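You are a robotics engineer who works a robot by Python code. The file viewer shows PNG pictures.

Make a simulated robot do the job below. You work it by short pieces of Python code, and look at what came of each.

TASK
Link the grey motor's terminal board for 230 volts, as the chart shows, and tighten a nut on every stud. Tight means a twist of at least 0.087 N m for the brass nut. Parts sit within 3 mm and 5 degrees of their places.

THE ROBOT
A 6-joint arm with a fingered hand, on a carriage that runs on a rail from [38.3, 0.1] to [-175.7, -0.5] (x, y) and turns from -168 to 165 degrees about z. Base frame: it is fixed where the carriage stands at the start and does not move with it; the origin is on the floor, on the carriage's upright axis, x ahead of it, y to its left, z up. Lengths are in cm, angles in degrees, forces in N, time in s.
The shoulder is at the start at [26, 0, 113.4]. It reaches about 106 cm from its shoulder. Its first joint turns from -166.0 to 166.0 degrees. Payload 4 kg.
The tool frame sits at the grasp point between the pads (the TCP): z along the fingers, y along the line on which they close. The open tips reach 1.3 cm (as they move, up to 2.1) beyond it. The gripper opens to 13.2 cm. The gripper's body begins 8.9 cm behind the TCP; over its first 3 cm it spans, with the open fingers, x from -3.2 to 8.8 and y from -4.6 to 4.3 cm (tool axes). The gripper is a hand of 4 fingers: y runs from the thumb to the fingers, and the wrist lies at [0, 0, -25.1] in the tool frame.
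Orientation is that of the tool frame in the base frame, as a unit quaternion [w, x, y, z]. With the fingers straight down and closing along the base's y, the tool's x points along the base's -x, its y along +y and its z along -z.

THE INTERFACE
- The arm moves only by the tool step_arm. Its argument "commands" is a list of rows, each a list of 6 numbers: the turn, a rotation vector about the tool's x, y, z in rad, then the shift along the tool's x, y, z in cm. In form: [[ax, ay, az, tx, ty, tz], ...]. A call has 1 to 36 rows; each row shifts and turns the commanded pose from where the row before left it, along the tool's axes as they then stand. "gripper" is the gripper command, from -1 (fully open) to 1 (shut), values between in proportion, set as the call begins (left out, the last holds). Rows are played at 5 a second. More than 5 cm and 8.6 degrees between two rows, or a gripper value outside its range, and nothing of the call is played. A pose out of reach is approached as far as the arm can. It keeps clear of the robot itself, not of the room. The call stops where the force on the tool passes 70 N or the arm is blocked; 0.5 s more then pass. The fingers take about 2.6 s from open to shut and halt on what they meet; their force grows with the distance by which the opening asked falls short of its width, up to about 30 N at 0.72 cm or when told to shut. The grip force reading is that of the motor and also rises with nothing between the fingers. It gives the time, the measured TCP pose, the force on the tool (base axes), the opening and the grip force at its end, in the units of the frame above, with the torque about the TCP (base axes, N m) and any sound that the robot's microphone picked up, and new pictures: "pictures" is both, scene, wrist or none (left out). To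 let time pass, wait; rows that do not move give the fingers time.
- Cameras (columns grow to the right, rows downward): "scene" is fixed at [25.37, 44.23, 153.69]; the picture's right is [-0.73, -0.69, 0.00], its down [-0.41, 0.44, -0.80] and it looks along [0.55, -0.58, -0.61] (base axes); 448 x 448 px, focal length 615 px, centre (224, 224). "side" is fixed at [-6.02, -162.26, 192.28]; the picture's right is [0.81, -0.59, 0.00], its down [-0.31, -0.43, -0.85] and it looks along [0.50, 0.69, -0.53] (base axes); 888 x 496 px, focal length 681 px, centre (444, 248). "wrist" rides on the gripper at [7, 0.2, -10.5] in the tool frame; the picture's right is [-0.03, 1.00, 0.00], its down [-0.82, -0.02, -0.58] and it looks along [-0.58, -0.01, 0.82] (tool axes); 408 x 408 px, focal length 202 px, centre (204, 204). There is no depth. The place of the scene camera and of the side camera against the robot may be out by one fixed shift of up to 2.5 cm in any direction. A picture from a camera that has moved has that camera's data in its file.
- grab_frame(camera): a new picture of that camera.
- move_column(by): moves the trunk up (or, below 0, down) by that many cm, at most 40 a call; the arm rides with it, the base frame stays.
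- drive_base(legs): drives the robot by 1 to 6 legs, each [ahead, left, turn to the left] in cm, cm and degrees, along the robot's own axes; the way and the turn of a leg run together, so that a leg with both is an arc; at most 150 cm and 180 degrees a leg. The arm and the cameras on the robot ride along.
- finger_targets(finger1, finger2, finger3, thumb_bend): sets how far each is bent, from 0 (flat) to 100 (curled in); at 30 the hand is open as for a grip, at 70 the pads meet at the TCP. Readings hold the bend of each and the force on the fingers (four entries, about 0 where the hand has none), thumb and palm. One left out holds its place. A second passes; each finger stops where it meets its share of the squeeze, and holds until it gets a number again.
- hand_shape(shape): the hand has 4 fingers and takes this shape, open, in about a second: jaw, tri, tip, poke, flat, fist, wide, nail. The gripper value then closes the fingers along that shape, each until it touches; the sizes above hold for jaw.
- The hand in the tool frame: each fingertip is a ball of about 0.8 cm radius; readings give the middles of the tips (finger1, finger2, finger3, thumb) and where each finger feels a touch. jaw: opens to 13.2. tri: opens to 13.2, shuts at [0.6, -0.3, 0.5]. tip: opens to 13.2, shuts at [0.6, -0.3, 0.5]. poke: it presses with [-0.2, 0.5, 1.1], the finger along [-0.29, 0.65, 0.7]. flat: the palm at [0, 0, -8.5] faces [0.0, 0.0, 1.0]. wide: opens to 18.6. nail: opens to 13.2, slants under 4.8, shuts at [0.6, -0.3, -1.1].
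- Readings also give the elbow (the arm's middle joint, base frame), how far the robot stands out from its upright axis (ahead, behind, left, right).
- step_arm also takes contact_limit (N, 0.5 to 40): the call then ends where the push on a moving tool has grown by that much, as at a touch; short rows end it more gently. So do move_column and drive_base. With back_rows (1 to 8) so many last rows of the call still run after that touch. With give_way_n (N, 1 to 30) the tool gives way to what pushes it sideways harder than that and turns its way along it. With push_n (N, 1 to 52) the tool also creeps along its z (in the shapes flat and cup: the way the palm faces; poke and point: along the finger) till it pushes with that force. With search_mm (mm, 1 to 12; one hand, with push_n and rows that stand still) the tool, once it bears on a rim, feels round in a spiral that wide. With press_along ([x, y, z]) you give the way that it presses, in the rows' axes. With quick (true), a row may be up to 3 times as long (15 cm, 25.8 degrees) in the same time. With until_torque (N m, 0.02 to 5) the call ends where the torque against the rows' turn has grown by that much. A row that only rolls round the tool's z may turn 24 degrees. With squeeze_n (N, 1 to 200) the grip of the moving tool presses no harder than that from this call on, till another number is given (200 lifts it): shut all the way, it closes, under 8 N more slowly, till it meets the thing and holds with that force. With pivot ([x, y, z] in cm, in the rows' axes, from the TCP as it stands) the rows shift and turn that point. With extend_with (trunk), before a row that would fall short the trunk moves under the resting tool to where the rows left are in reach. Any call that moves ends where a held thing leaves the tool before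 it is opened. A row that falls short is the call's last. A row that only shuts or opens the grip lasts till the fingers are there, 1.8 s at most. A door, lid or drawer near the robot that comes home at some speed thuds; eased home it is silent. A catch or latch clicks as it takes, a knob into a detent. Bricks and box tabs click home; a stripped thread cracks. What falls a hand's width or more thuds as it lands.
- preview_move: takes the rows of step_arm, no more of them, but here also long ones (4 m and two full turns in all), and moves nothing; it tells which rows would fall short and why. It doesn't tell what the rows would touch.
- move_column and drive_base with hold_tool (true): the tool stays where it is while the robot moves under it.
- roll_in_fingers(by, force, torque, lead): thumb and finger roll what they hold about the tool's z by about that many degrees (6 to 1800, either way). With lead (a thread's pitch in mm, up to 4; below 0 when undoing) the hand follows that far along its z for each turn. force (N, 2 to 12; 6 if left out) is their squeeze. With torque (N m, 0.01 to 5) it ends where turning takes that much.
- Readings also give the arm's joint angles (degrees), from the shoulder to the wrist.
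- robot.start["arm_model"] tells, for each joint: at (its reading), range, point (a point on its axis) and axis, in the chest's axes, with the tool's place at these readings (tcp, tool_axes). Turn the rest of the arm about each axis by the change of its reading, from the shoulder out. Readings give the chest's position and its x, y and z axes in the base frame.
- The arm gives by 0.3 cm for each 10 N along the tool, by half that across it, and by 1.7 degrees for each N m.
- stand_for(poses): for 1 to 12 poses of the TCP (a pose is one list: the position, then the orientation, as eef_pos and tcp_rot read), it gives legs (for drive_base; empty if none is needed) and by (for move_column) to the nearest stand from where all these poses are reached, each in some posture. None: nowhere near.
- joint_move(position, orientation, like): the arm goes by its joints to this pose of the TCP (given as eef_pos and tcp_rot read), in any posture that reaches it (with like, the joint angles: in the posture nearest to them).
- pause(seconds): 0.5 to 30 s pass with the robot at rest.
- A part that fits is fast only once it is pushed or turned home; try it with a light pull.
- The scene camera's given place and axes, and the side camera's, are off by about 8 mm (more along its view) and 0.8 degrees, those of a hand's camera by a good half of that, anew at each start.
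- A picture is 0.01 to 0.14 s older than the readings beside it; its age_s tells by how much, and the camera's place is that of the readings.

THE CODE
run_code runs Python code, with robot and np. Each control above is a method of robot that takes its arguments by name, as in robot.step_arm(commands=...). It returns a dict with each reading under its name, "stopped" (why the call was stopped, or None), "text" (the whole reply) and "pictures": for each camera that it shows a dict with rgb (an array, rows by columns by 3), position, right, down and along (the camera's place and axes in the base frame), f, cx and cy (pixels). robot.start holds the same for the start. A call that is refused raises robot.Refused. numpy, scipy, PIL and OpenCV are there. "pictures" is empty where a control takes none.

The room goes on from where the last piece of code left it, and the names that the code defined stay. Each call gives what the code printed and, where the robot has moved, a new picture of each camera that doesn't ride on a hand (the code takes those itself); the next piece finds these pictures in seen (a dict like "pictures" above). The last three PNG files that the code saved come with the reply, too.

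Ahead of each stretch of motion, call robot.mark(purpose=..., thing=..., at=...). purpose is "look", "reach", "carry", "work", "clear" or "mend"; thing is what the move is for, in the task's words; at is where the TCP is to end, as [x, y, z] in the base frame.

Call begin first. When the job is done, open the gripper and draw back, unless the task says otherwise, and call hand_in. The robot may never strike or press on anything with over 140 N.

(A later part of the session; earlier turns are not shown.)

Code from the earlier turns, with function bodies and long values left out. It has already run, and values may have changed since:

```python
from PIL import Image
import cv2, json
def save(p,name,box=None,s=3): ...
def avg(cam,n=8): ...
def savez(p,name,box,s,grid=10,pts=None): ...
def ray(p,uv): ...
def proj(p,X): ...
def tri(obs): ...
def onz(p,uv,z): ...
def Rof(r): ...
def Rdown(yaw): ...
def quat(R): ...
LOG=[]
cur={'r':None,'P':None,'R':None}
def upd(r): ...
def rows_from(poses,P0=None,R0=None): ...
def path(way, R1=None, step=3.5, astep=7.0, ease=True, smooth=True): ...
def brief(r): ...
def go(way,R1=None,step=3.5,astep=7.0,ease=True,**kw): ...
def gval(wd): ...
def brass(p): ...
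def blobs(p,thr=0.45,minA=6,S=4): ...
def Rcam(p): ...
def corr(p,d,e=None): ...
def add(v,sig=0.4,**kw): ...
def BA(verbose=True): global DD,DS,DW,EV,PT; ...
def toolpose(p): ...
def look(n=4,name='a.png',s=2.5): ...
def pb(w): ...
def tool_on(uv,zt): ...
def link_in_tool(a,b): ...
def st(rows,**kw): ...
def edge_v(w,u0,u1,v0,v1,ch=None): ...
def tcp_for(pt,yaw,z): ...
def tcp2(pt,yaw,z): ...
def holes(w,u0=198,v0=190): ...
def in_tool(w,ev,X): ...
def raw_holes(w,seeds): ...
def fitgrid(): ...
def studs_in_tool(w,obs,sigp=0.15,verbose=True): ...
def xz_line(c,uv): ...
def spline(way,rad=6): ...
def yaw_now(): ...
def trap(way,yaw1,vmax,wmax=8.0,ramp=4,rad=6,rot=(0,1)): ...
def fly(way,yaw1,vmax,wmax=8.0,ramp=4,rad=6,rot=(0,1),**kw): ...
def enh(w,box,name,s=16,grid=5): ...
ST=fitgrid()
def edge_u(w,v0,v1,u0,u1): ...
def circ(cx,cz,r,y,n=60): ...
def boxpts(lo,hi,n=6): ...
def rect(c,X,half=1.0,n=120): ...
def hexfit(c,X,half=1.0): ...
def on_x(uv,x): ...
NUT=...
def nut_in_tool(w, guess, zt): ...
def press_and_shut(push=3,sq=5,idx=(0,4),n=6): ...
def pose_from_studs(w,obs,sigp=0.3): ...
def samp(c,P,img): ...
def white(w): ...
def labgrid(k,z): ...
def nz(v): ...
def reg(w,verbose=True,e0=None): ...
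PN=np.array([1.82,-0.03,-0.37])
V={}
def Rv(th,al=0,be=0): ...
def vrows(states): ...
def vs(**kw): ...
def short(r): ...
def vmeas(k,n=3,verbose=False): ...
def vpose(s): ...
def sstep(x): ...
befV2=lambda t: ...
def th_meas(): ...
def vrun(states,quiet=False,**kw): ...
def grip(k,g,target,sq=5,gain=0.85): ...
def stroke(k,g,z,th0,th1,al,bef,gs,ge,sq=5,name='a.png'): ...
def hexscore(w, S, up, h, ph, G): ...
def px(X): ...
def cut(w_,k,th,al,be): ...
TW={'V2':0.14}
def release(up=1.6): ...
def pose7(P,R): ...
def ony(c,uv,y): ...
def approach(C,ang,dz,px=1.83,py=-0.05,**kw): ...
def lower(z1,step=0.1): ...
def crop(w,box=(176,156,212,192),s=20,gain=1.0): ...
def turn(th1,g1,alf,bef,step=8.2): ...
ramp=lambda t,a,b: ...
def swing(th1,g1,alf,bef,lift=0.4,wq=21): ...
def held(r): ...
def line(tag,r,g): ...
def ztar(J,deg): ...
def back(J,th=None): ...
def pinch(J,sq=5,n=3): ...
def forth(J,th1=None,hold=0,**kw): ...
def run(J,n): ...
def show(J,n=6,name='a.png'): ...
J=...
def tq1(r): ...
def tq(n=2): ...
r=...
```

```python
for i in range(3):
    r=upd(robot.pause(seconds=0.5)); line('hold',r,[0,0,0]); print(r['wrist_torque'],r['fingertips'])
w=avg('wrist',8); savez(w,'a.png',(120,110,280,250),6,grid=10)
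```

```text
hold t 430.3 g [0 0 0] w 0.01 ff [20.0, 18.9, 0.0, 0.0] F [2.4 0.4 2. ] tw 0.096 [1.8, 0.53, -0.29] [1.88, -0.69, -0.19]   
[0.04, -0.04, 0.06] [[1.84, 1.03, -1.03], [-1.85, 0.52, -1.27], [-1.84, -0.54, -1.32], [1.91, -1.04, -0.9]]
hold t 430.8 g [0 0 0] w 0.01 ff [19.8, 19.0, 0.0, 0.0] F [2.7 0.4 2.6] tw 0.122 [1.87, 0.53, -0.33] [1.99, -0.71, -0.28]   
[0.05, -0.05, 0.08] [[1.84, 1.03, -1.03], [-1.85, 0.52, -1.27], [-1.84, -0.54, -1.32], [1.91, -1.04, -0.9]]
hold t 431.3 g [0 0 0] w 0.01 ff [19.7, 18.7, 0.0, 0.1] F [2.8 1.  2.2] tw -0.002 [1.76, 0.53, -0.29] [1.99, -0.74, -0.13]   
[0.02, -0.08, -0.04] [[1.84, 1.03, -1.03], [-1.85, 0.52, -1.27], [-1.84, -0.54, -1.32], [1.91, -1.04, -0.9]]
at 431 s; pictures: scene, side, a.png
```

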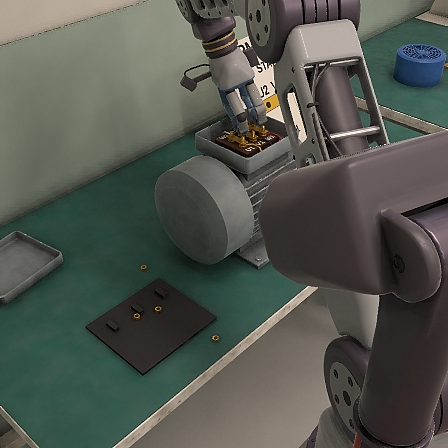

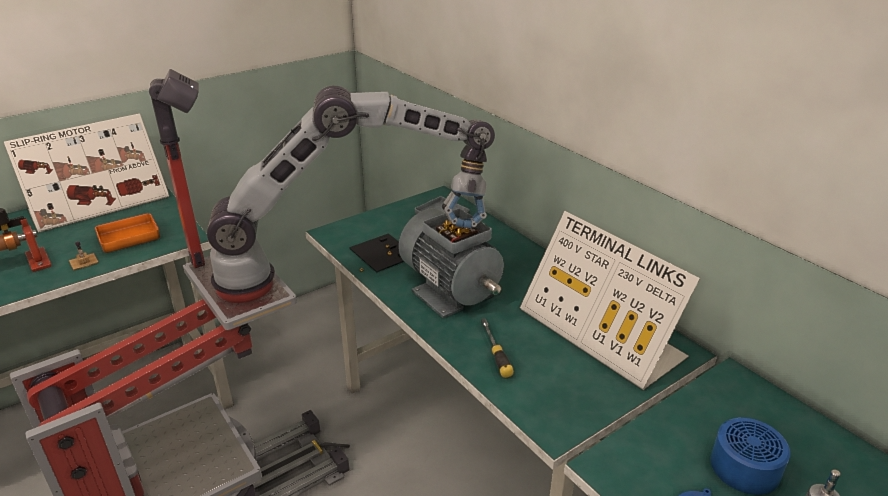

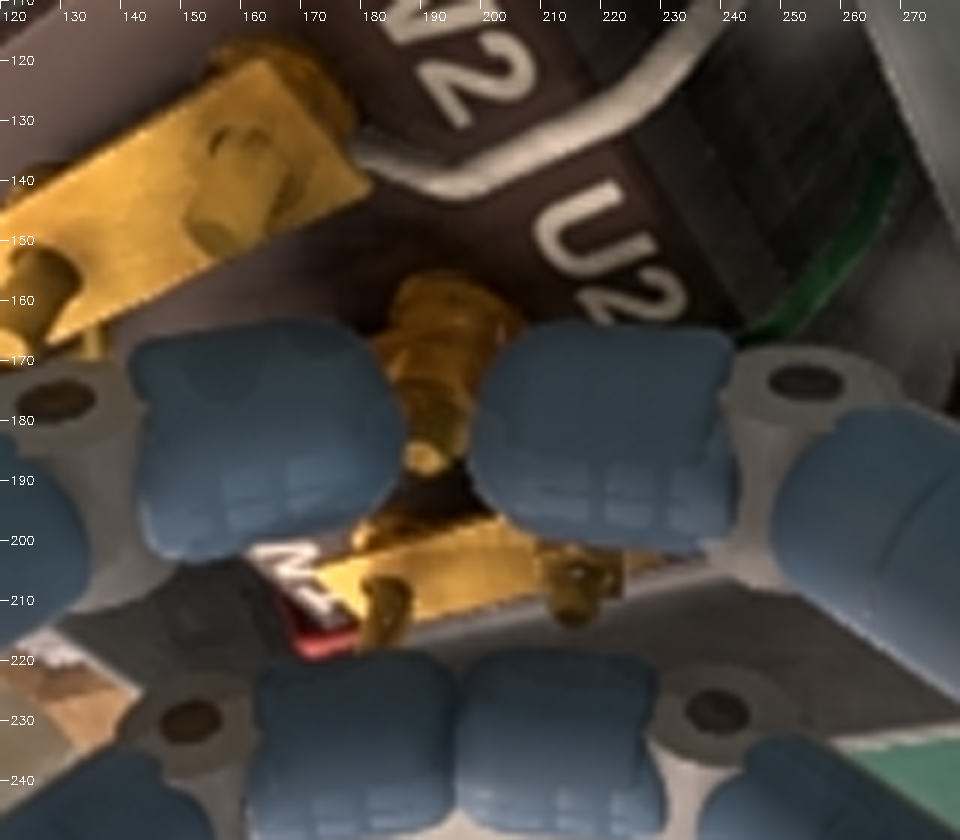

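```python
def vmeas(k,n=3,verbose=False):
    w=avg('wrist',n); e,S=reg(w,verbose); R=Rv(V['th'],V['al'],V['be']); g=R.apply(PN-S[k])
    c=R.apply([0.07+0.4*np.sin(np.radians(V['al'])),0,0]); g[:2]-=c[:2]
    return g,S[k],w
def phase(w,k,h=0.42):
    # the nut's top face laid flat: world x to the right, y up
    e,S=reg(w,False); R=Rv(V['th'],V['al'],V['be']); u=np.linspace(-0.9,0.9,360); gx,gy=np.meshgrid(u,-u)
    P=S[k]+R.inv().apply(np.stack([gx.ravel(),gy.ravel(),-h+0*gx.ravel()],1)); uv=px(P).astype('float32')
    im=cv2.remap(np.clip(w['rgb'],0,255).astype('float32'),uv[:,0].reshape(360,360),uv[:,1].reshape(360,360),cv2.INTER_CUBIC)
    im=np.clip(im,0,255); im=np.clip((im-np.percentile(im,2))/(np.percentile(im,99)-np.percentile(im,2)),0,1)**0.8*255; im=im.astype('uint8').copy()
    for a in range(0,360,15):
        c,s=np.cos(np.radians(a)),-np.sin(np.radians(a)); cv2.line(im,(int(180+165*c),int(180+165*s)),(int(180+175*c),int(180+175*s)),(255,255,255),1)
        if a%30==0: cv2.putText(im,str(a if a<=180 else a-360),(int(168+148*c),int(184+148*s)),0,0.35,(255,255,255),1)
    return im
dx=lambda th:-0.19*np.array([np.cos(np.radians(th)),np.sin(np.radians(th)),0])
J['os']=J['os']*0.5+dx(-35); J['oe']=J['oe']+dx(-150); J['cap']=-0.50; J['al']=lambda t:11+6*ramp(t,-40,-65); J['be']=11
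r=back(J,-35); Image.fromarray(cv2.resize(phase(J['w'],'U2'),None,fx=2,fy=2)).save('b.png'); show(J,3)
```

```text
open t 434.4 g [-0.04  0.09 -0.61] w 1.19 ff [0.3, 0.0, 0.0, 0.1] F [-0.8 -0.3  1.6] tw -0.014 None None
at 435 s; pictures: scene, side, b.png, a.png
```

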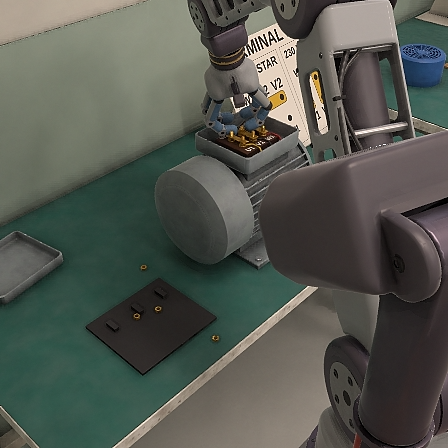

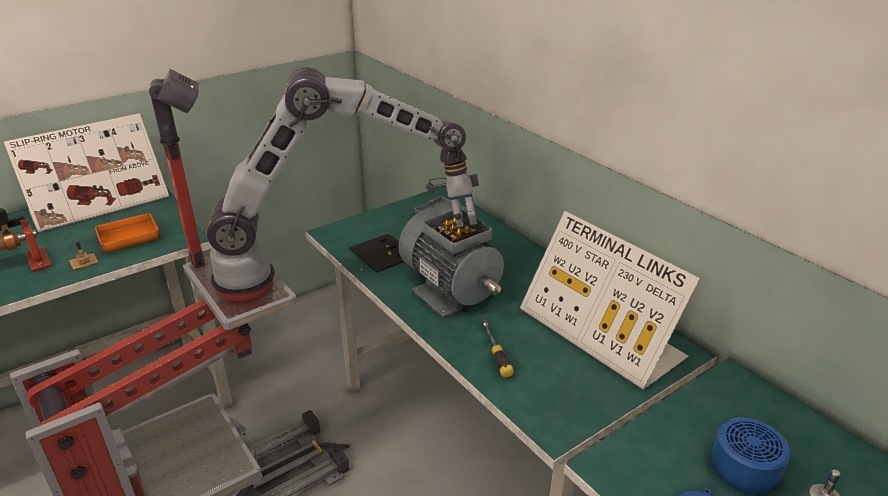

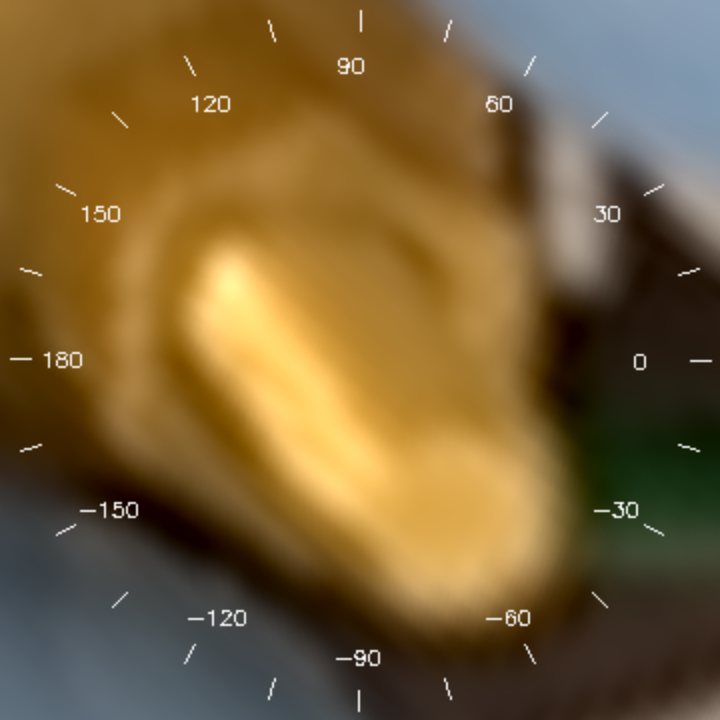

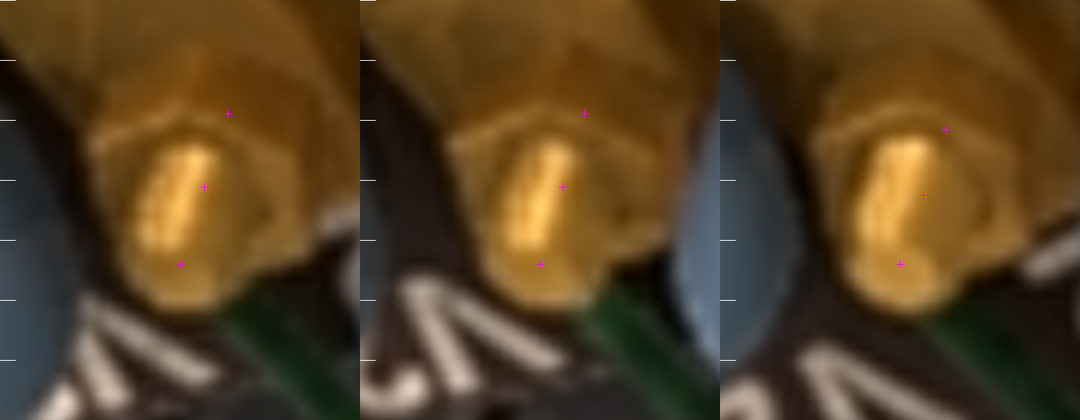

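```python
J['deg']=1433; J['cap']=-0.58
r=pinch(J,24,5)
def leg(J,d,dz=0,n=2):
    th1=V['th']-d; sts=turn(th1,V['g']+[0,0,dz],J['al'],J['be'],step=6); r=vrun(sts+[sts[-1]]*2,quiet=True); J['deg']+=d
    t=np.append(tq(n),tq1(r)); g,St,w=vmeas(J['k'],4); line('%4d  '%J['deg'],LOG[-1],g); print('    twists',t.round(3),'median %.3f'%np.median(t))
    J.setdefault('ph',[]).append(phase(w,J['k'])); return np.median(t)
J['ph']=[phase(J['w'],'U2')]
t=leg(J,16)
Image.fromarray(np.hstack(J['ph'][-3:])).save('a.png')
```

```text
shut t 436.4 g [-0.04  0.02 -0.55] w 0.06 ff [16.5, 14.7, 0.0, 0.0] F [0.6 1.5 0.3] tw -0.021 [1.76, 0.49, -0.31] [1.68, -0.5, -0.34]   
1449   t 438.8 g [ 0.01  0.01 -0.42] w 0.02 ff [21.8, 20.7, 0.0, 0.0] F [2.3 1.  1.1] tw 0.068 [1.88, 0.5, -0.32] [1.97, -0.5, -0.44]   
    twists [0.06  0.068 0.122] median 0.068
at 439 s; pictures: scene, side, a.png
```

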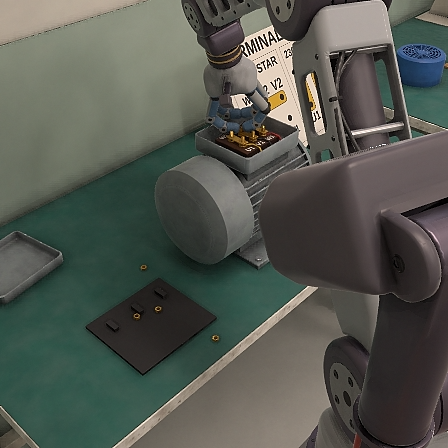

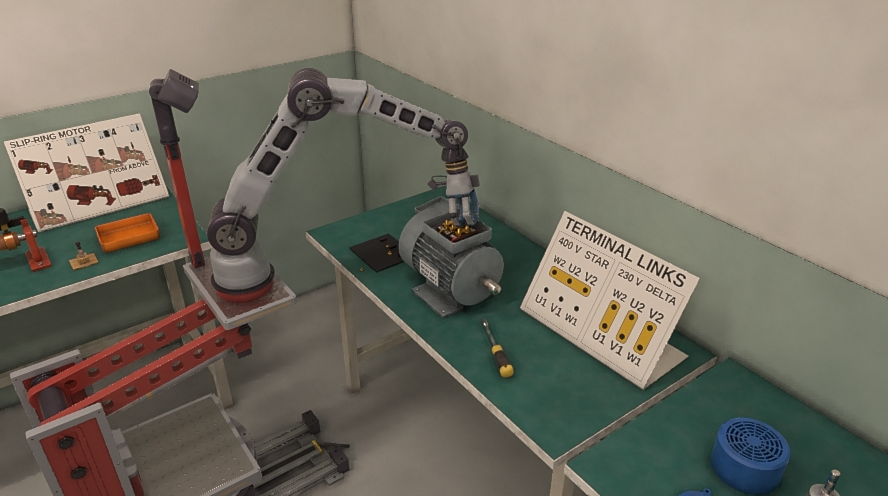

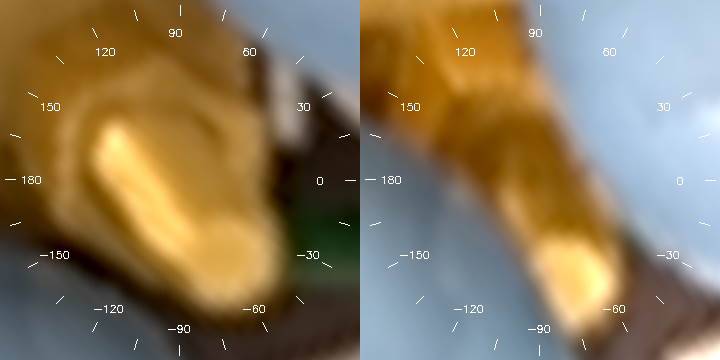

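```python
t=leg(J,24,-0.13,n=3)
Image.fromarray(np.hstack(J['ph'][-3:])).save('a.png')
```

```text
1473   t 442.2 g [ 0.04  0.01 -0.38] w 0.0 ff [25.6, 21.6, 0.0, 0.1] F [3.1 3.5 3.7] tw 0.004 [1.66, 0.52, -0.33] [2.0, -0.58, -0.34]   
    twists [ 0.179 -0.036  0.004  0.185] median 0.091
at 442 s; pictures: scene, side, a.png
```

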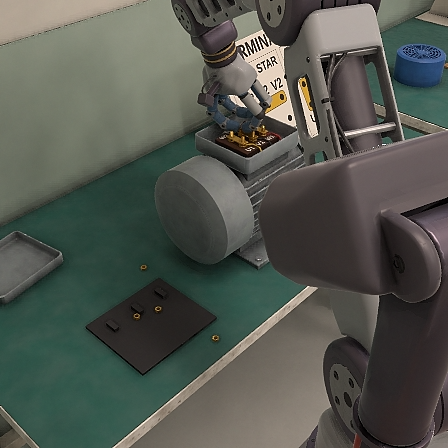

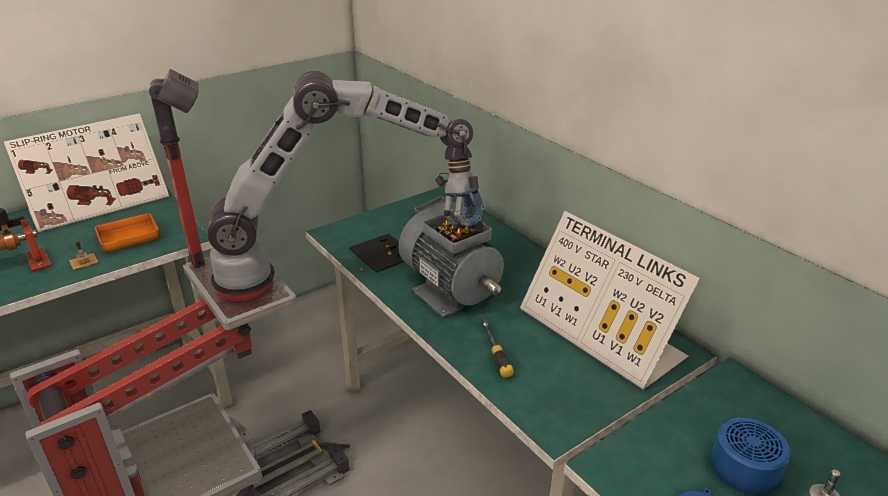

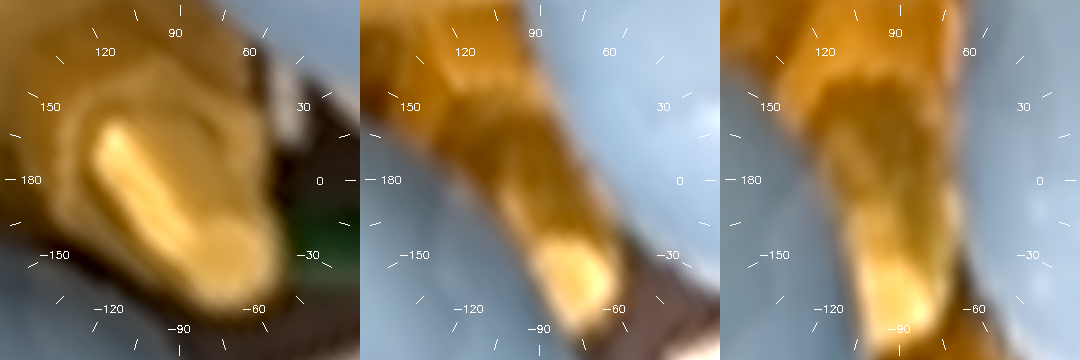

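```python
for r in LOG[-4:]:
    print(r['clock'],r['eef_pos'],r['tcp_rot'],'F',r['wrist_force'],r.get('mean force'),'T',r['wrist_torque'],r['finger forces'],r['fingertips'],r['touch'],r['joint angles'],r['grip_width'],r['finger_force'])
    print('   ',[l for l in r['text'].split('\n') if l.split(':')[0] not in ('clock','eef_pos','tcp_rot','wrist_force','wrist_torque','grip_width','finger_force','shape','bend','finger forces','fingertips','joint angles','elbow','trunk travel left (down, up)','robot x, y, heading','stands out','chest position','chest axes','touch','mean force')])
w=avg('wrist',8); Image.fromarray(crop(w)).save('a.png')
```

```text
440.7 [94.19, -34.54, 97.13] [0.065, 0.6, 0.78, -0.166] F [2.9, 2.1, 4.2] [2.72, 2.68, 4.07] T [0.1, 0.06, 0.12] [25.5, 0.0, 0.0, 0.1, 24.1, 0.0] [[1.82, 1.04, -0.95], [-1.85, 0.6, -1.33], [-1.79, -0.43, -1.18], [1.85, -1.09, -0.96]] [[1.82, 0.53, -0.32], None, None, [2.04, -0.6, -0.23]] [25.4, 31.0, 0.0, 84.1, -22.7, 63.5, -30.3] 0.0 24.1
    ["joints allow a turn about the tool's z of: [200.0, -140.0]"]
441.2 [94.19, -34.54, 97.13] [0.065, 0.6, 0.78, -0.166] F [2.3, 2.5, 4.2] [2.96, 2.48, 3.79] T [0.09, 0.03, 0.11] [25.3, 0.0, 0.0, 0.0, 23.9, 0.0] [[1.82, 1.04, -0.95], [-1.85, 0.6, -1.33], [-1.79, -0.43, -1.18], [1.85, -1.09, -0.96]] [[1.82, 0.48, -0.33], None, None, [2.01, -0.63, -0.21]] [25.4, 31.0, 0.0, 84.1, -22.7, 63.5, -30.3] 0.0 24.0
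    []
441.7 [94.18, -34.5, 97.12] [0.065, 0.602, 0.779, -0.164] F [3.3, 2.6, 3.4] [2.71, 2.83, 4.05] T [0.06, -0.04, -0.1] [25.5, 0.1, 0.0, 0.0, 21.7, 0.0] [[1.82, 1.04, -0.95], [-1.85, 0.6, -1.33], [-1.79, -0.43, -1.18], [1.71, -1.09, -0.96]] [[1.75, 0.47, -0.28], None, None, [1.94, -0.58, -0.3]] [25.4, 30.9, 0.0, 84.1, -22.6, 63.4, -30.1] 0.0 23.7
    []
442.2 [94.18, -34.5, 97.12] [0.065, 0.602, 0.779, -0.164] F [3.1, 3.4, 3.5] [3.09, 3.46, 3.68] T [0.06, 0.01, -0.07] [25.6, 0.0, 0.1, 0.1, 21.6, 0.0] [[1.82, 1.04, -0.95], [-1.85, 0.6, -1.33], [-1.79, -0.43, -1.18], [1.71, -1.09, -0.96]] [[1.66, 0.52, -0.33], None, None, [2.0, -0.58, -0.34]] [25.4, 30.9, 0.0, 84.1, -22.6, 63.4, -30.0] 0.0 23.4
    []
at 442 s; pictures: a.png
```

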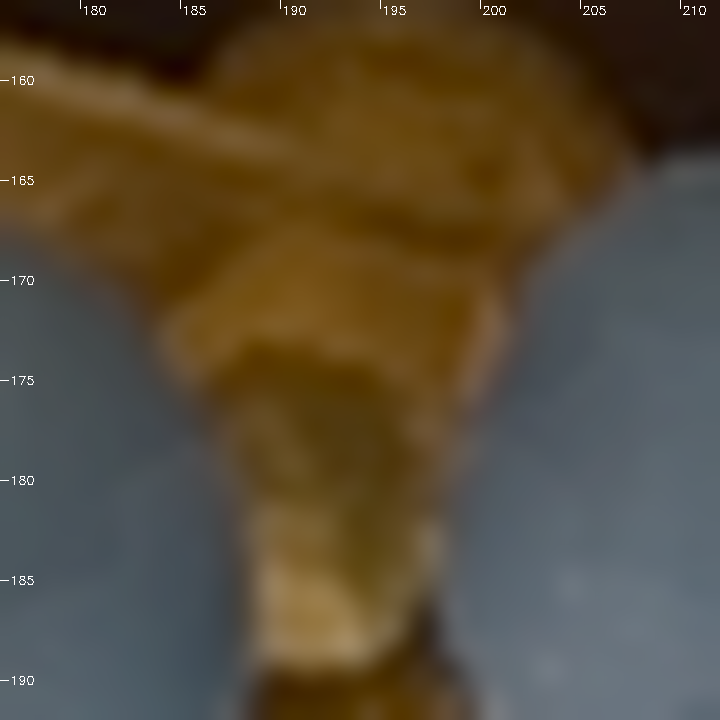

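```python
print([ (r['clock'],l) for r in LOG for l in r['text'].split('\n') if any(s in l.lower() for s in ('sound','crack','click','thud','heard'))])
th=V['th']; s=vs(th=th-6); r=vrun([vs(th=th-3),s,s,s],quiet=True); J['deg']+=6; line('load',r,[0,0,0]); print(r['wrist_torque'],r['fingertips'])
w=avg('wrist',8); Image.fromarray(crop(w)).save('a.png')
```

```text
[]
load t 443.2 g [0 0 0] w 0.0 ff [24.8, 22.1, 0.1, 0.0] F [3.5 3.8 3.6] tw 0.100 [1.79, 0.52, -0.27] [2.03, -0.59, -0.24]   
[0.13, 0.02, 0.02] [[1.82, 1.04, -0.95], [-1.85, 0.6, -1.33], [-1.79, -0.43, -1.18], [1.71, -1.09, -0.96]]
at 443 s; pictures: scene, side, a.png
```

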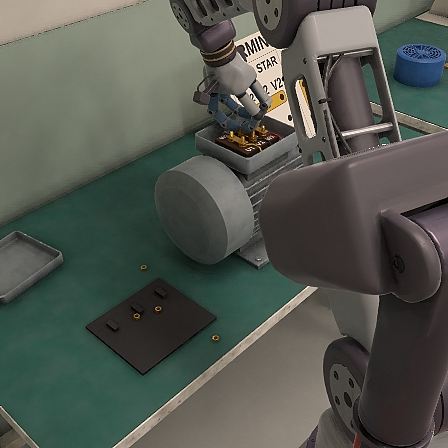

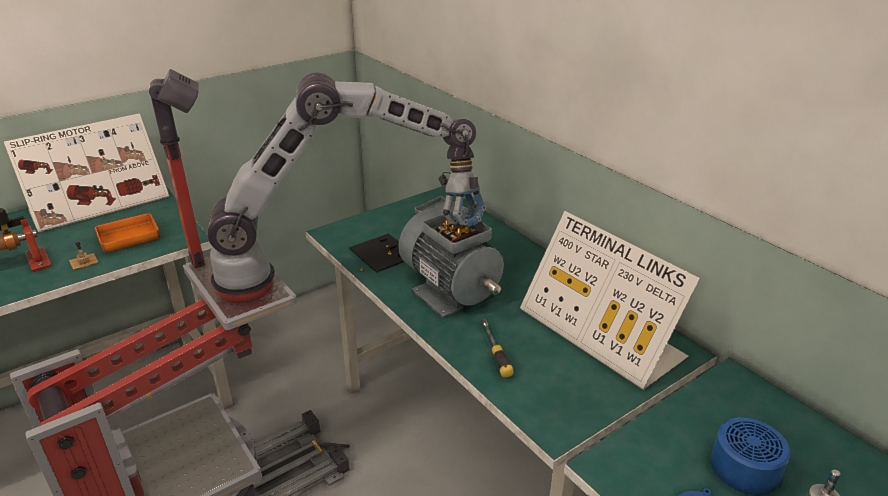

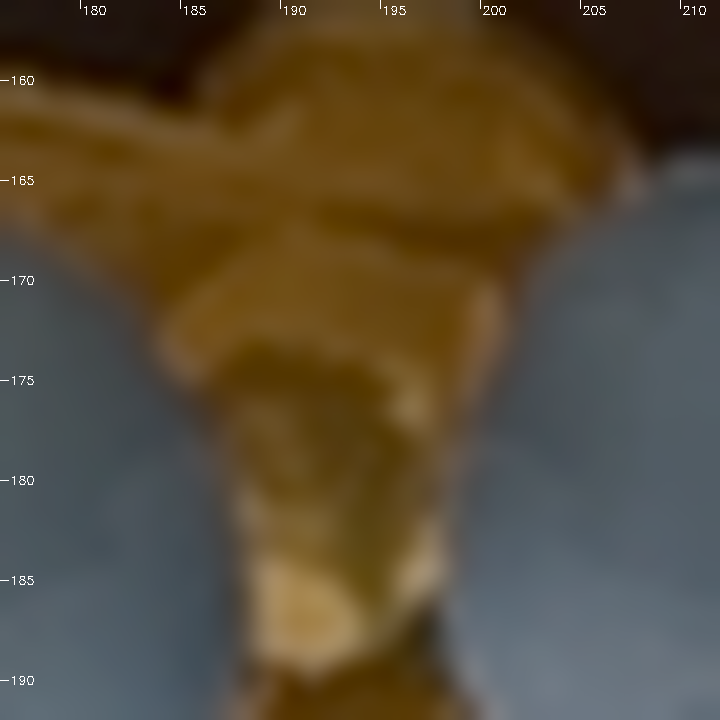

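```python
J['be']=12.5
t=leg(J,16,-0.05,n=2)
w=avg('wrist',8); Image.fromarray(crop(w)).save('a.png'); print([(r['touch'],r['mean force']) for r in LOG[-3:]])
```

```text
1495   t 445.5 g [ 0.05 -0.05 -0.43] w 0.0 ff [26.3, 22.9, 0.0, 0.0] F [4.5 1.6 4.7] tw 0.035 [1.87, 0.51, -0.3] [2.03, -0.57, -0.19]   
    twists [0.112 0.035 0.133] median 0.112
[([[1.98, 0.54, -0.24], None, None, [2.01, -0.66, -0.2]], [4.87, 1.5, 5.21]), ([[1.9, 0.51, -0.27], None, None, [2.0, -0.64, -0.29]], [4.88, 1.62, 5.31]), ([[1.87, 0.51, -0.3], None, None, [2.03, -0.57, -0.19]], [4.54, 1.59, 4.69])]
at 446 s; pictures: scene, side, a.png
```

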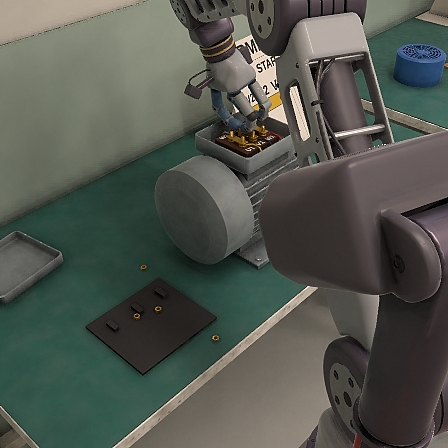

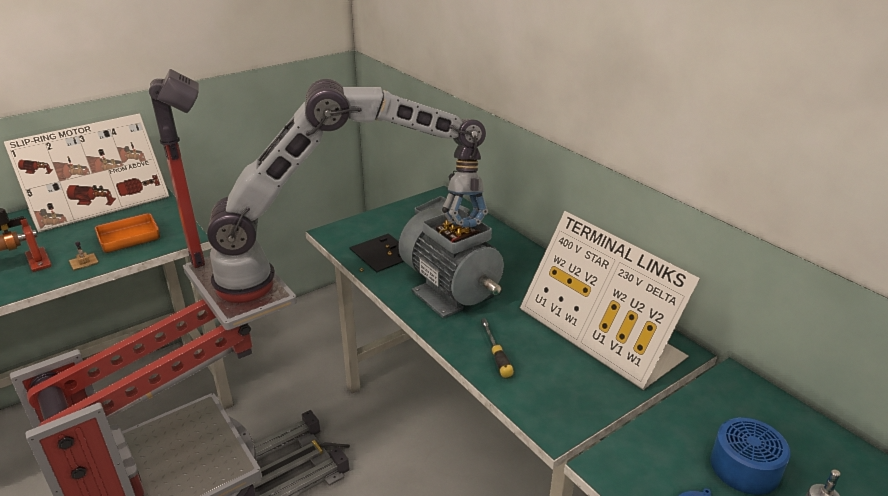

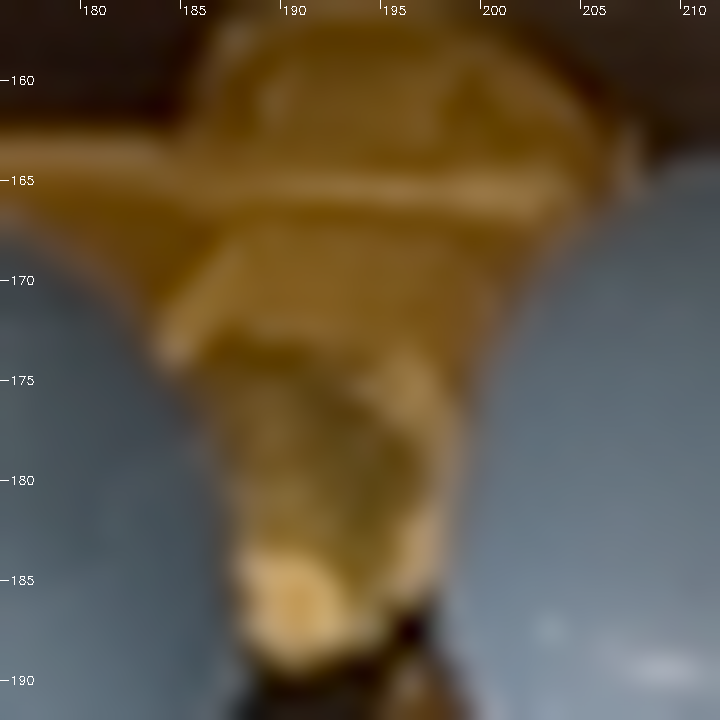

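```python
TW['U2']=0.15
robot.mark(purpose='clear',thing='brass nut on stud U2',at=[93.4,-34.6,98.7])
r=release(); w=avg('wrist',5); savez(w,'b.png',(130,90,270,230),6,grid=10)
T=tcp_for(NUT['N2'],-176.5,75.7)
robot.mark(purpose='reach',thing='brass nut',at=[float(v) for v in T])
P=cur['P']
r=fly([P+[0,0,3.5],[87,-12,101],[T[0],T[1]-0.5,86],T],-176.5,4.0,gripper=gval(1.6))
w=look(4,'a.png',2)
X,a,af,q,im=nut_in_tool(w,[1.8,0],cur['P'][2]-75.1+0.05); print(X.round(2),round(a,1),round(af,2),round(q,2),r['joint angles'])
```

```text
t 448.1 yaw -95.7 w 1.07 ff [0.0, 0.0, 0.1, 0.1] F [-0.1, -1.5, 0.0] T [0.02, -0.02, -0.05] touch None  
rows 16
{'clock': 451.7, 'stopped': None, 'eef_pos': [85.38, -4.27, 75.81], 'wrist_force': [0.1, -0.4, -0.5], 'wrist_torque': [-0.02, 0.04, 0.0], 'grip_width': 1.56, 'finger_force': 0.1, 'finger forces': [0.1, 0.0, 0.0, 0.0, 0.0, 0.0], 'fingertips': [[1.81, 1.64, -1.12], [-1.77, 1.63, -1.06], [-1.8, -1.56, -1.18], [1.89, -1.58, -1.12]]} rot [  -0.11    0.   -176.33]
   >> ["joints allow a turn about the tool's z of: [90.0, -250.0]"]
cam-derived TCP [85.474 -4.302 75.601] [  -0.13   -0.08 -176.51]
[1.78 0.06 0.76] 0.3 1.07 0.16 [5.7, 30.0, 0.0, 125.1, 0.2, 25.1, 80.4]
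at 452 s; pictures: scene, side, b.png, a.png
```

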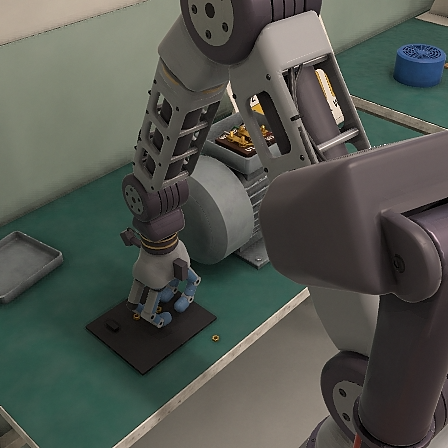

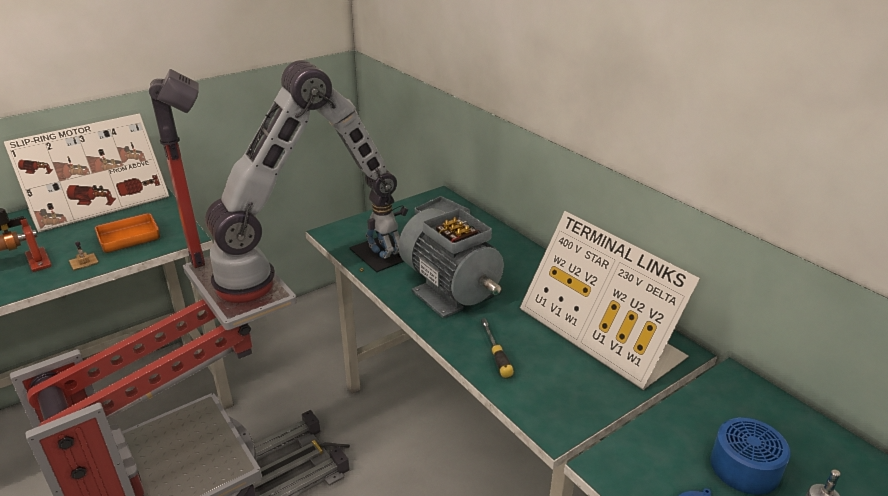

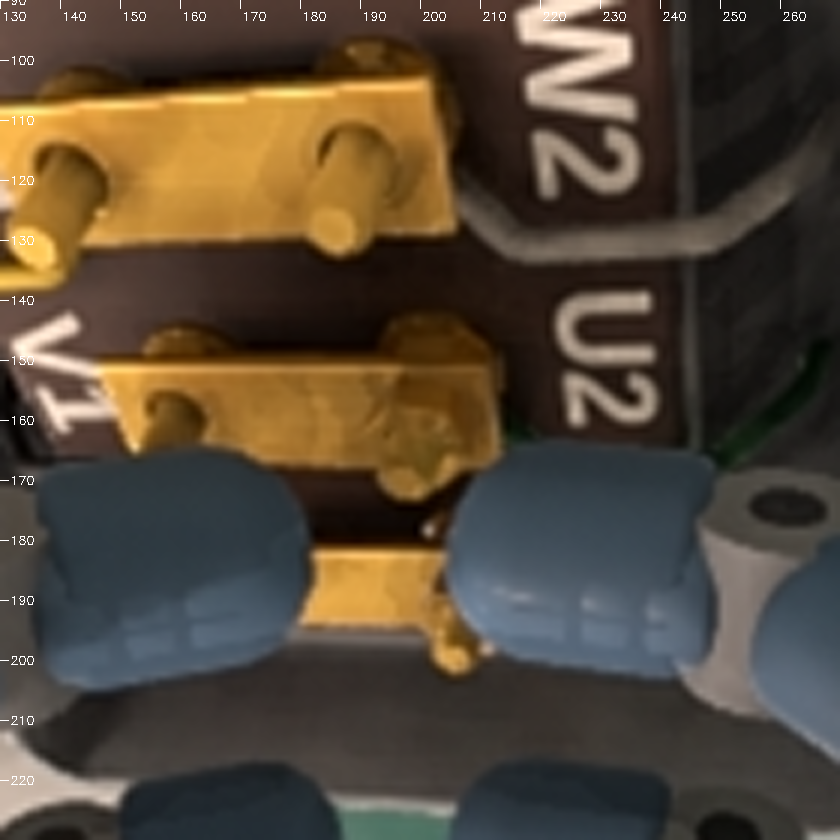

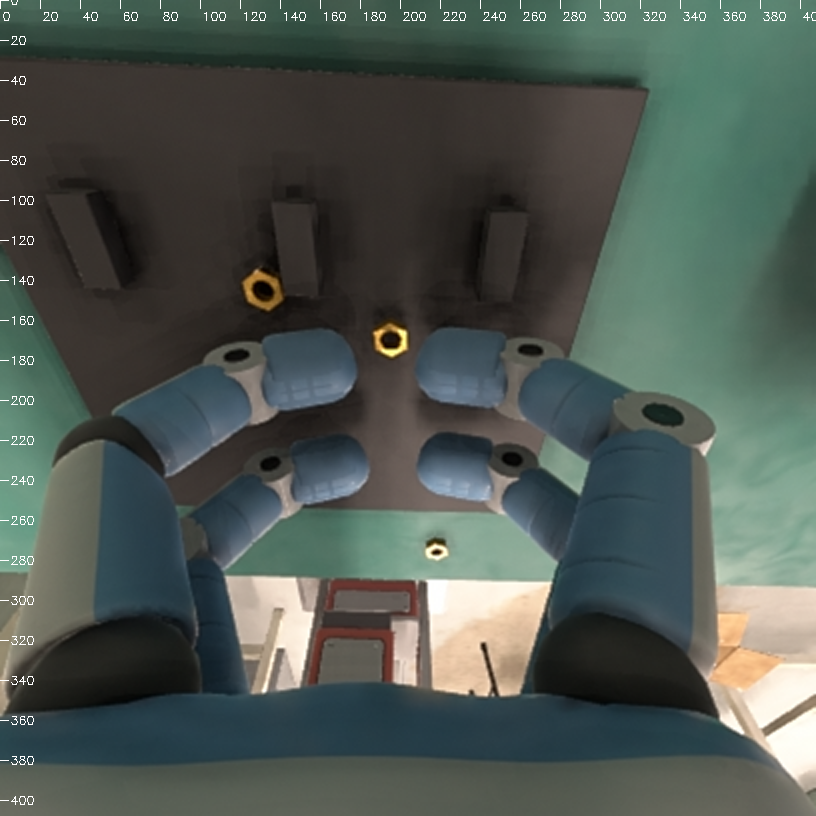

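```python
wN2=w; PN2,RN2=(cur['P']+toolpose(w)[0])/2,cur['R']
def pick(X,a,dz,to,at,**kw):
    r=approach(X,np.radians(a),dz,**kw); r=press_and_shut()
    if min(r['finger forces'][0],r['finger forces'][4])>2 and r['grip_width']>0.15:
        robot.mark(purpose='carry',thing='brass nut to stud '+to,at=[float(v) for v in at])
        r=st([[0,0,0,0,0,-0.5]]+[[0,0,0,0,0,-0.75]]*3)
    w=avg('wrist',4); Image.fromarray(crop(w,gain=1.2)).save('a.png'); return w
WN=pick(X,a,1.2,'V1',tcp_for(ST['V1'],-150,97.2))
```

```text
{'clock': 452.4, 'stopped': None, 'eef_pos': [85.44, -4.53, 74.61], 'wrist_force': [-0.4, 0.1, -1.0], 'wrist_torque': [0.04, -0.01, -0.03], 'grip_width': 1.56, 'finger_force': 0.0, 'finger forces': [0.0, 0.0, 0.1, 0.0, 0.0, 0.0], 'fingertips': [[1.81, 1.64, -1.12], [-1.77, 1.63, -1.06], [-1.8, -1.56, -1.18], [1.89, -1.58, -1.12]]} rot [  -0.11    0.   -176.33]
   >> ["joints allow a turn about the tool's z of: [90.0, -250.0]"]
{'clock': 453.4, 'stopped': None, 'eef_pos': [85.44, -4.48, 74.2], 'wrist_force': [-1.3, 0.6, 0.6], 'wrist_torque': [0.01, -0.03, -0.03], 'grip_width': 1.57, 'finger_force': 0.0, 'finger forces': [0.0, 0.1, 0.2, 0.1, 1.2, 0.1], 'fingertips': [[1.81, 1.64, -1.12], [-1.77, 1.63, -1.06], [-1.8, -1.56, -1.18], [1.89, -1.58, -1.12]]} rot [   0.      0.   -176.79]
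   >> ['mean force: [-0.14, 0.15, 0.26]', 'touch: [-, -, -, [1.55, -1.46, -0.3]]', "joints allow a turn about the tool's z of: [90.0, -250.0]"]
{'clock': 454.9, 'stopped': None, 'eef_pos': [85.4, -4.39, 74.33], 'wrist_force': [-0.3, -1.1, 3.2], 'wrist_torque': [0.0, -0.06, 0.03], 'grip_width': 0.41, 'finger_force': 5.2, 'finger forces': [4.4, 0.1, 0.1, 0.0, 4.8, 0.1], 'fingertips': [[1.79, 0.97, -1.18], [-1.85, 0.59, -1.17], [-1.81, -0.56, -1.28], [1.81, -1.19, -1.27]]} rot [   0.      0.11 -176.79]
   >> ['mean force: [-0.03, 0.05, 2.43]', 'touch: [[1.77, 0.51, -0.84], -, -, [1.86, -0.53, -0.84]]', "joints allow a turn about the tool's z of: [90.0, -250.0]"]
{'clock': 456.2, 'stopped': None, 'eef_pos': [85.39, -4.55, 76.86], 'wrist_force': [-1.4, -0.7, -0.2], 'wrist_torque': [0.0, 0.02, 0.02], 'grip_width': 0.29, 'finger_force': 4.8, 'finger forces': [3.2, 0.0, 0.0, 0.0, 3.2, 0.0], 'fingertips': [[1.81, 0.94, -1.18], [-1.85, 0.59, -1.17], [-1.81, -0.56, -1.28], [1.86, -1.13, -1.1]]} rot [   0.      0.   -176.79]
   >> ['touch: [[1.8, 0.36, -0.54], -, -, [1.92, -0.58, -0.42]]', "joints allow a turn about the tool's z of: [90.0, -250.0]"]
at 456 s; pictures: scene, side, a.png
```

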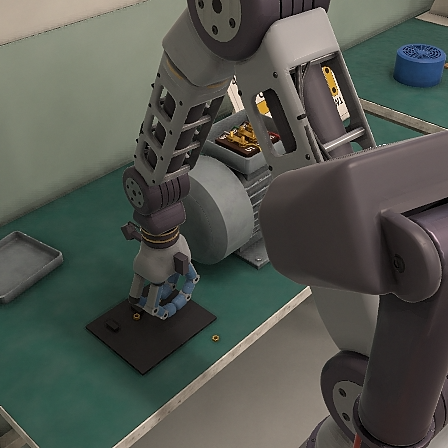

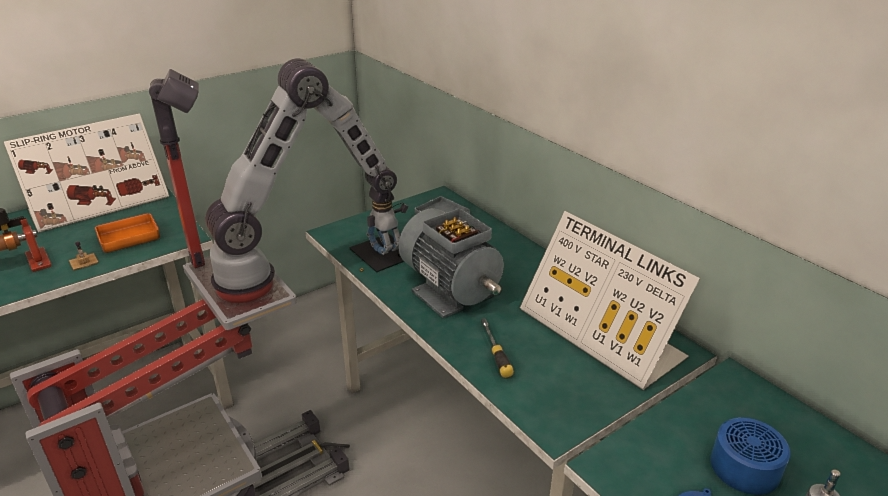

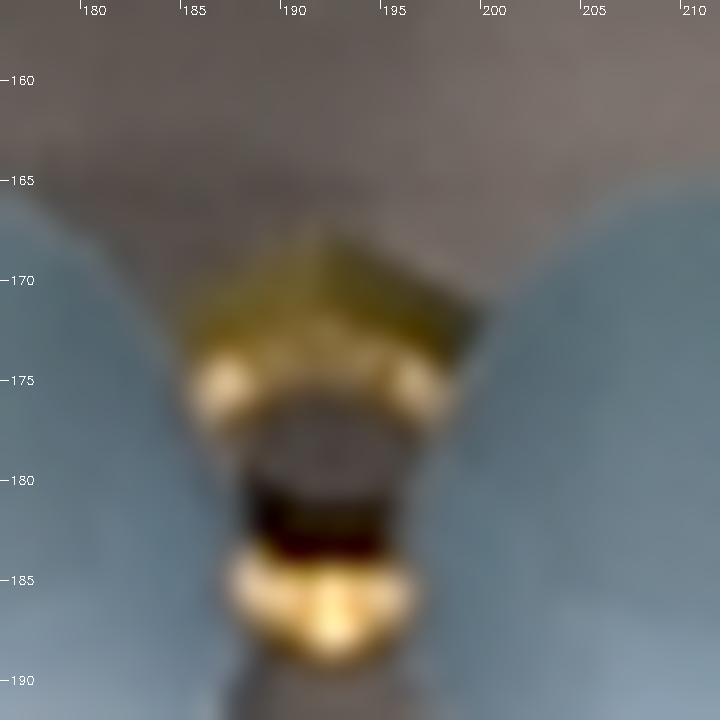

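```python
def carry(k,yaw,way,off=(0.1,0.1,0)):
    T=tcp_for(ST[k],yaw,99.0)+off; P=cur['P']
    r=fly([P+[0,0,8]]+way+[T+[0,0.5,2.2],T],yaw,1.55)
    V.update(th=yaw,al=0,be=0,g=np.zeros(3))
    g,St,w=vmeas(k,4,True); print('g',g.round(2),'stud in tool',St.round(2))
    Image.fromarray(crop(w,(172,150,216,194),16)).save('a.png'); return g,St,w
g,St,w=carry('V1',-150,[[86,-7,97],[88,-19,102]])
```

```text
rows 35
{'clock': 463.7, 'stopped': None, 'eef_pos': [89.52, -33.87, 99.04], 'wrist_force': [0.0, 0.4, 0.4], 'wrist_torque': [0.03, -0.04, 0.01], 'grip_width': 0.11, 'finger_force': 5.4, 'finger forces': [4.7, 0.0, 0.0, 0.1, 4.7, 0.0], 'fingertips': [[1.76, 0.93, -1.18], [-1.79, 0.56, -1.04], [-1.77, -0.62, -1.12], [1.96, -1.02, -1.09]]} rot [   0.06    0.22 -149.87]
   >> ['touch: [[1.95, 0.41, -0.39], -, -, [1.87, -0.61, -0.44]]', "joints allow a turn about the tool's z of: [140.0, -190.0]"]
reg e [ 0.073 -0.088  0.228  0.021  0.097 -0.364] {'U1': 0.92, 'V1': 0.23, 'W1': 0.11, 'W2': 0.98, 'U2': 0.98, 'V2': 0.69} used ['U1', 'W2', 'U2']
g [ 0.13 -0.03  2.15] stud in tool [ 1.65 -0.13  1.78]
at 464 s; pictures: scene, side, a.png
```

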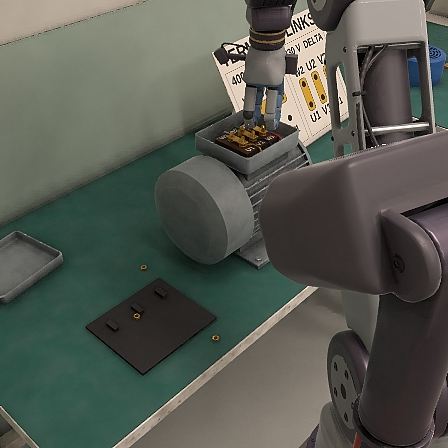

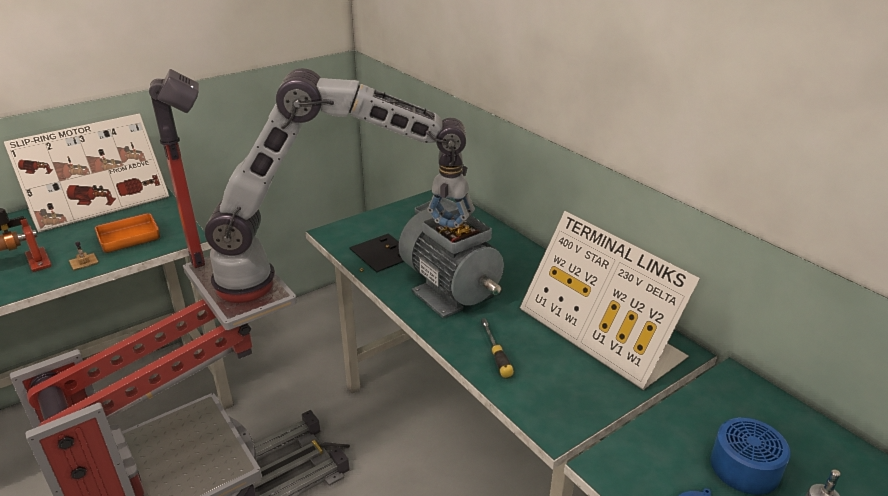

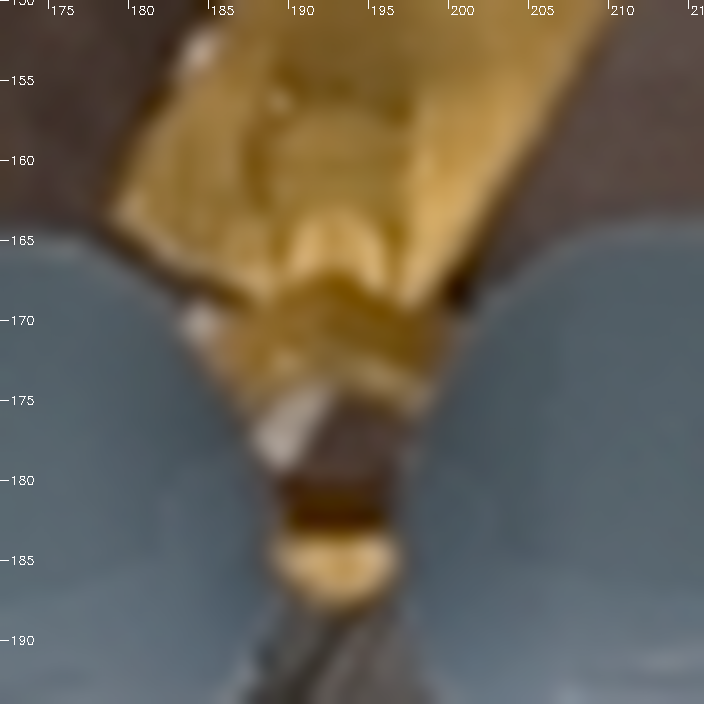

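```python
def aim(St,tgt,zs,gain=1.0):
    d=Rv(V['th']).apply([St[0]-tgt[0],St[1]-tgt[1],0])*gain; g0=V['g'].copy(); z0=St[2]+0.37; out=[]
    for i,z in enumerate(zs):
        f=min(1,(i+1)/max(1,len(zs)*0.5)); out.append(vs(g=g0+d*f+[0,0,z-z0]))
    return out
print(px(St)+0.5)
V['g']=g.copy(); TG=(1.77,-0.08)
r=vrun(aim(St,TG,[1.7,1.3,1.0,0.88]))
g,St,w=vmeas('V1',4,True); print('g',g.round(2),'stud in tool',St.round(2),px(St)+0.5)
Image.fromarray(crop(w,(172,150,216,194),16)).save('a.png')
```

```text
[[193.748 165.802]]
t 465.0 yaw -149.9 w 0.11 ff [4.8, 4.6, 0.0, 0.0] F [0.4, 0.2, -0.2] T [0.01, -0.03, 0.01] touch [[1.86, 0.42, -0.41], None, None, [1.83, -0.63, -0.42]]  
reg e [ 0.137 -0.212 -0.003 -0.01  -0.005 -0.135] {'U1': 0.66, 'V1': -0.04, 'W1': 0.52, 'W2': 0.99, 'U2': 0.99, 'V2': 0.76} used ['W2', 'U2']
g [-0.02 -0.01  0.78] stud in tool [ 1.77 -0.03  0.41] [[194.293 173.52 ]]
at 465 s; pictures: scene, side, a.png
```

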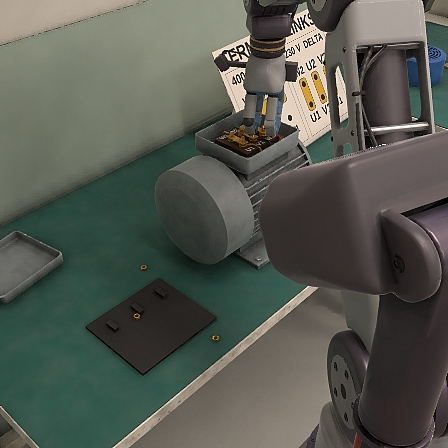

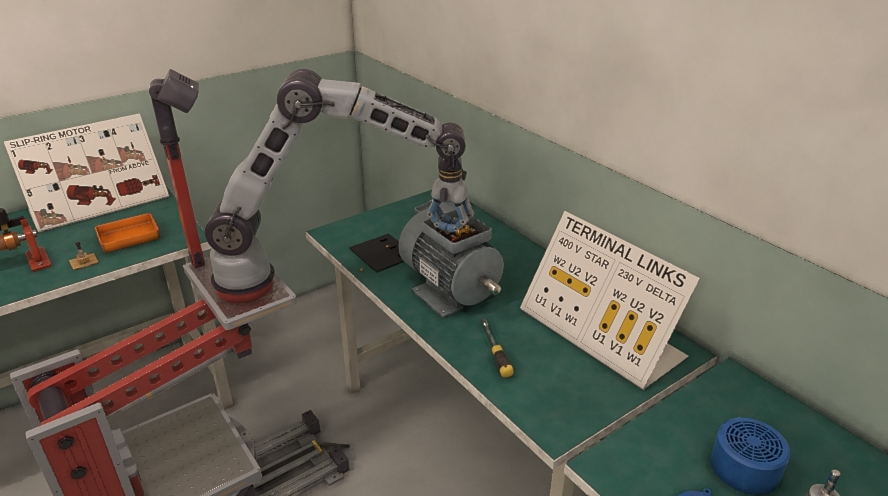

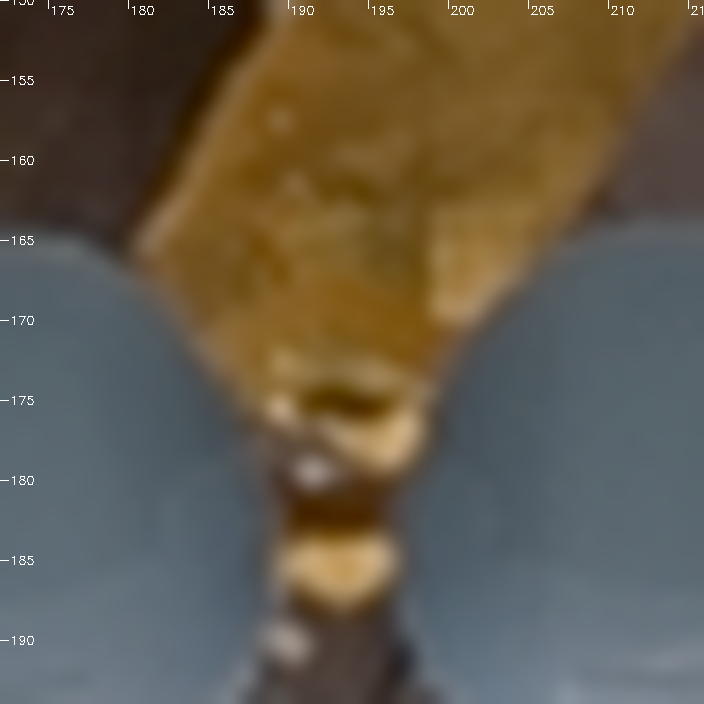

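```python
V['g']=g.copy()
r=vrun(aim(St,(1.75,-0.03),[0.68,0.58,0.48,0.38,0.28,0.2]),contact_limit=2)
g,St,w=vmeas('V1',4,True); print('g',g.round(2),'stud in tool',St.round(2),px(St)+0.5)
Image.fromarray(crop(w,(172,150,216,194),16)).save('a.png')
```

```text
t 466.7 yaw -149.9 w 0.11 ff [4.6, 4.8, 0.0, 0.0] F [0.3, 1.1, 0.0] T [0.0, 0.02, -0.01] touch [[1.87, 0.39, -0.44], None, None, [1.95, -0.53, -0.37]]  
reg e [ 0.016 -0.156  0.013 -0.008 -0.001 -0.143] {'U1': 0.59, 'V1': 0.12, 'W1': 0.42, 'W2': 0.99, 'U2': 0.99, 'V2': 0.75} used ['W2', 'U2']
g [ 0.06 -0.09  0.24] stud in tool [ 1.74 -0.13 -0.13] [[192.201 178.128]]
at 467 s; pictures: scene, side, a.png
```

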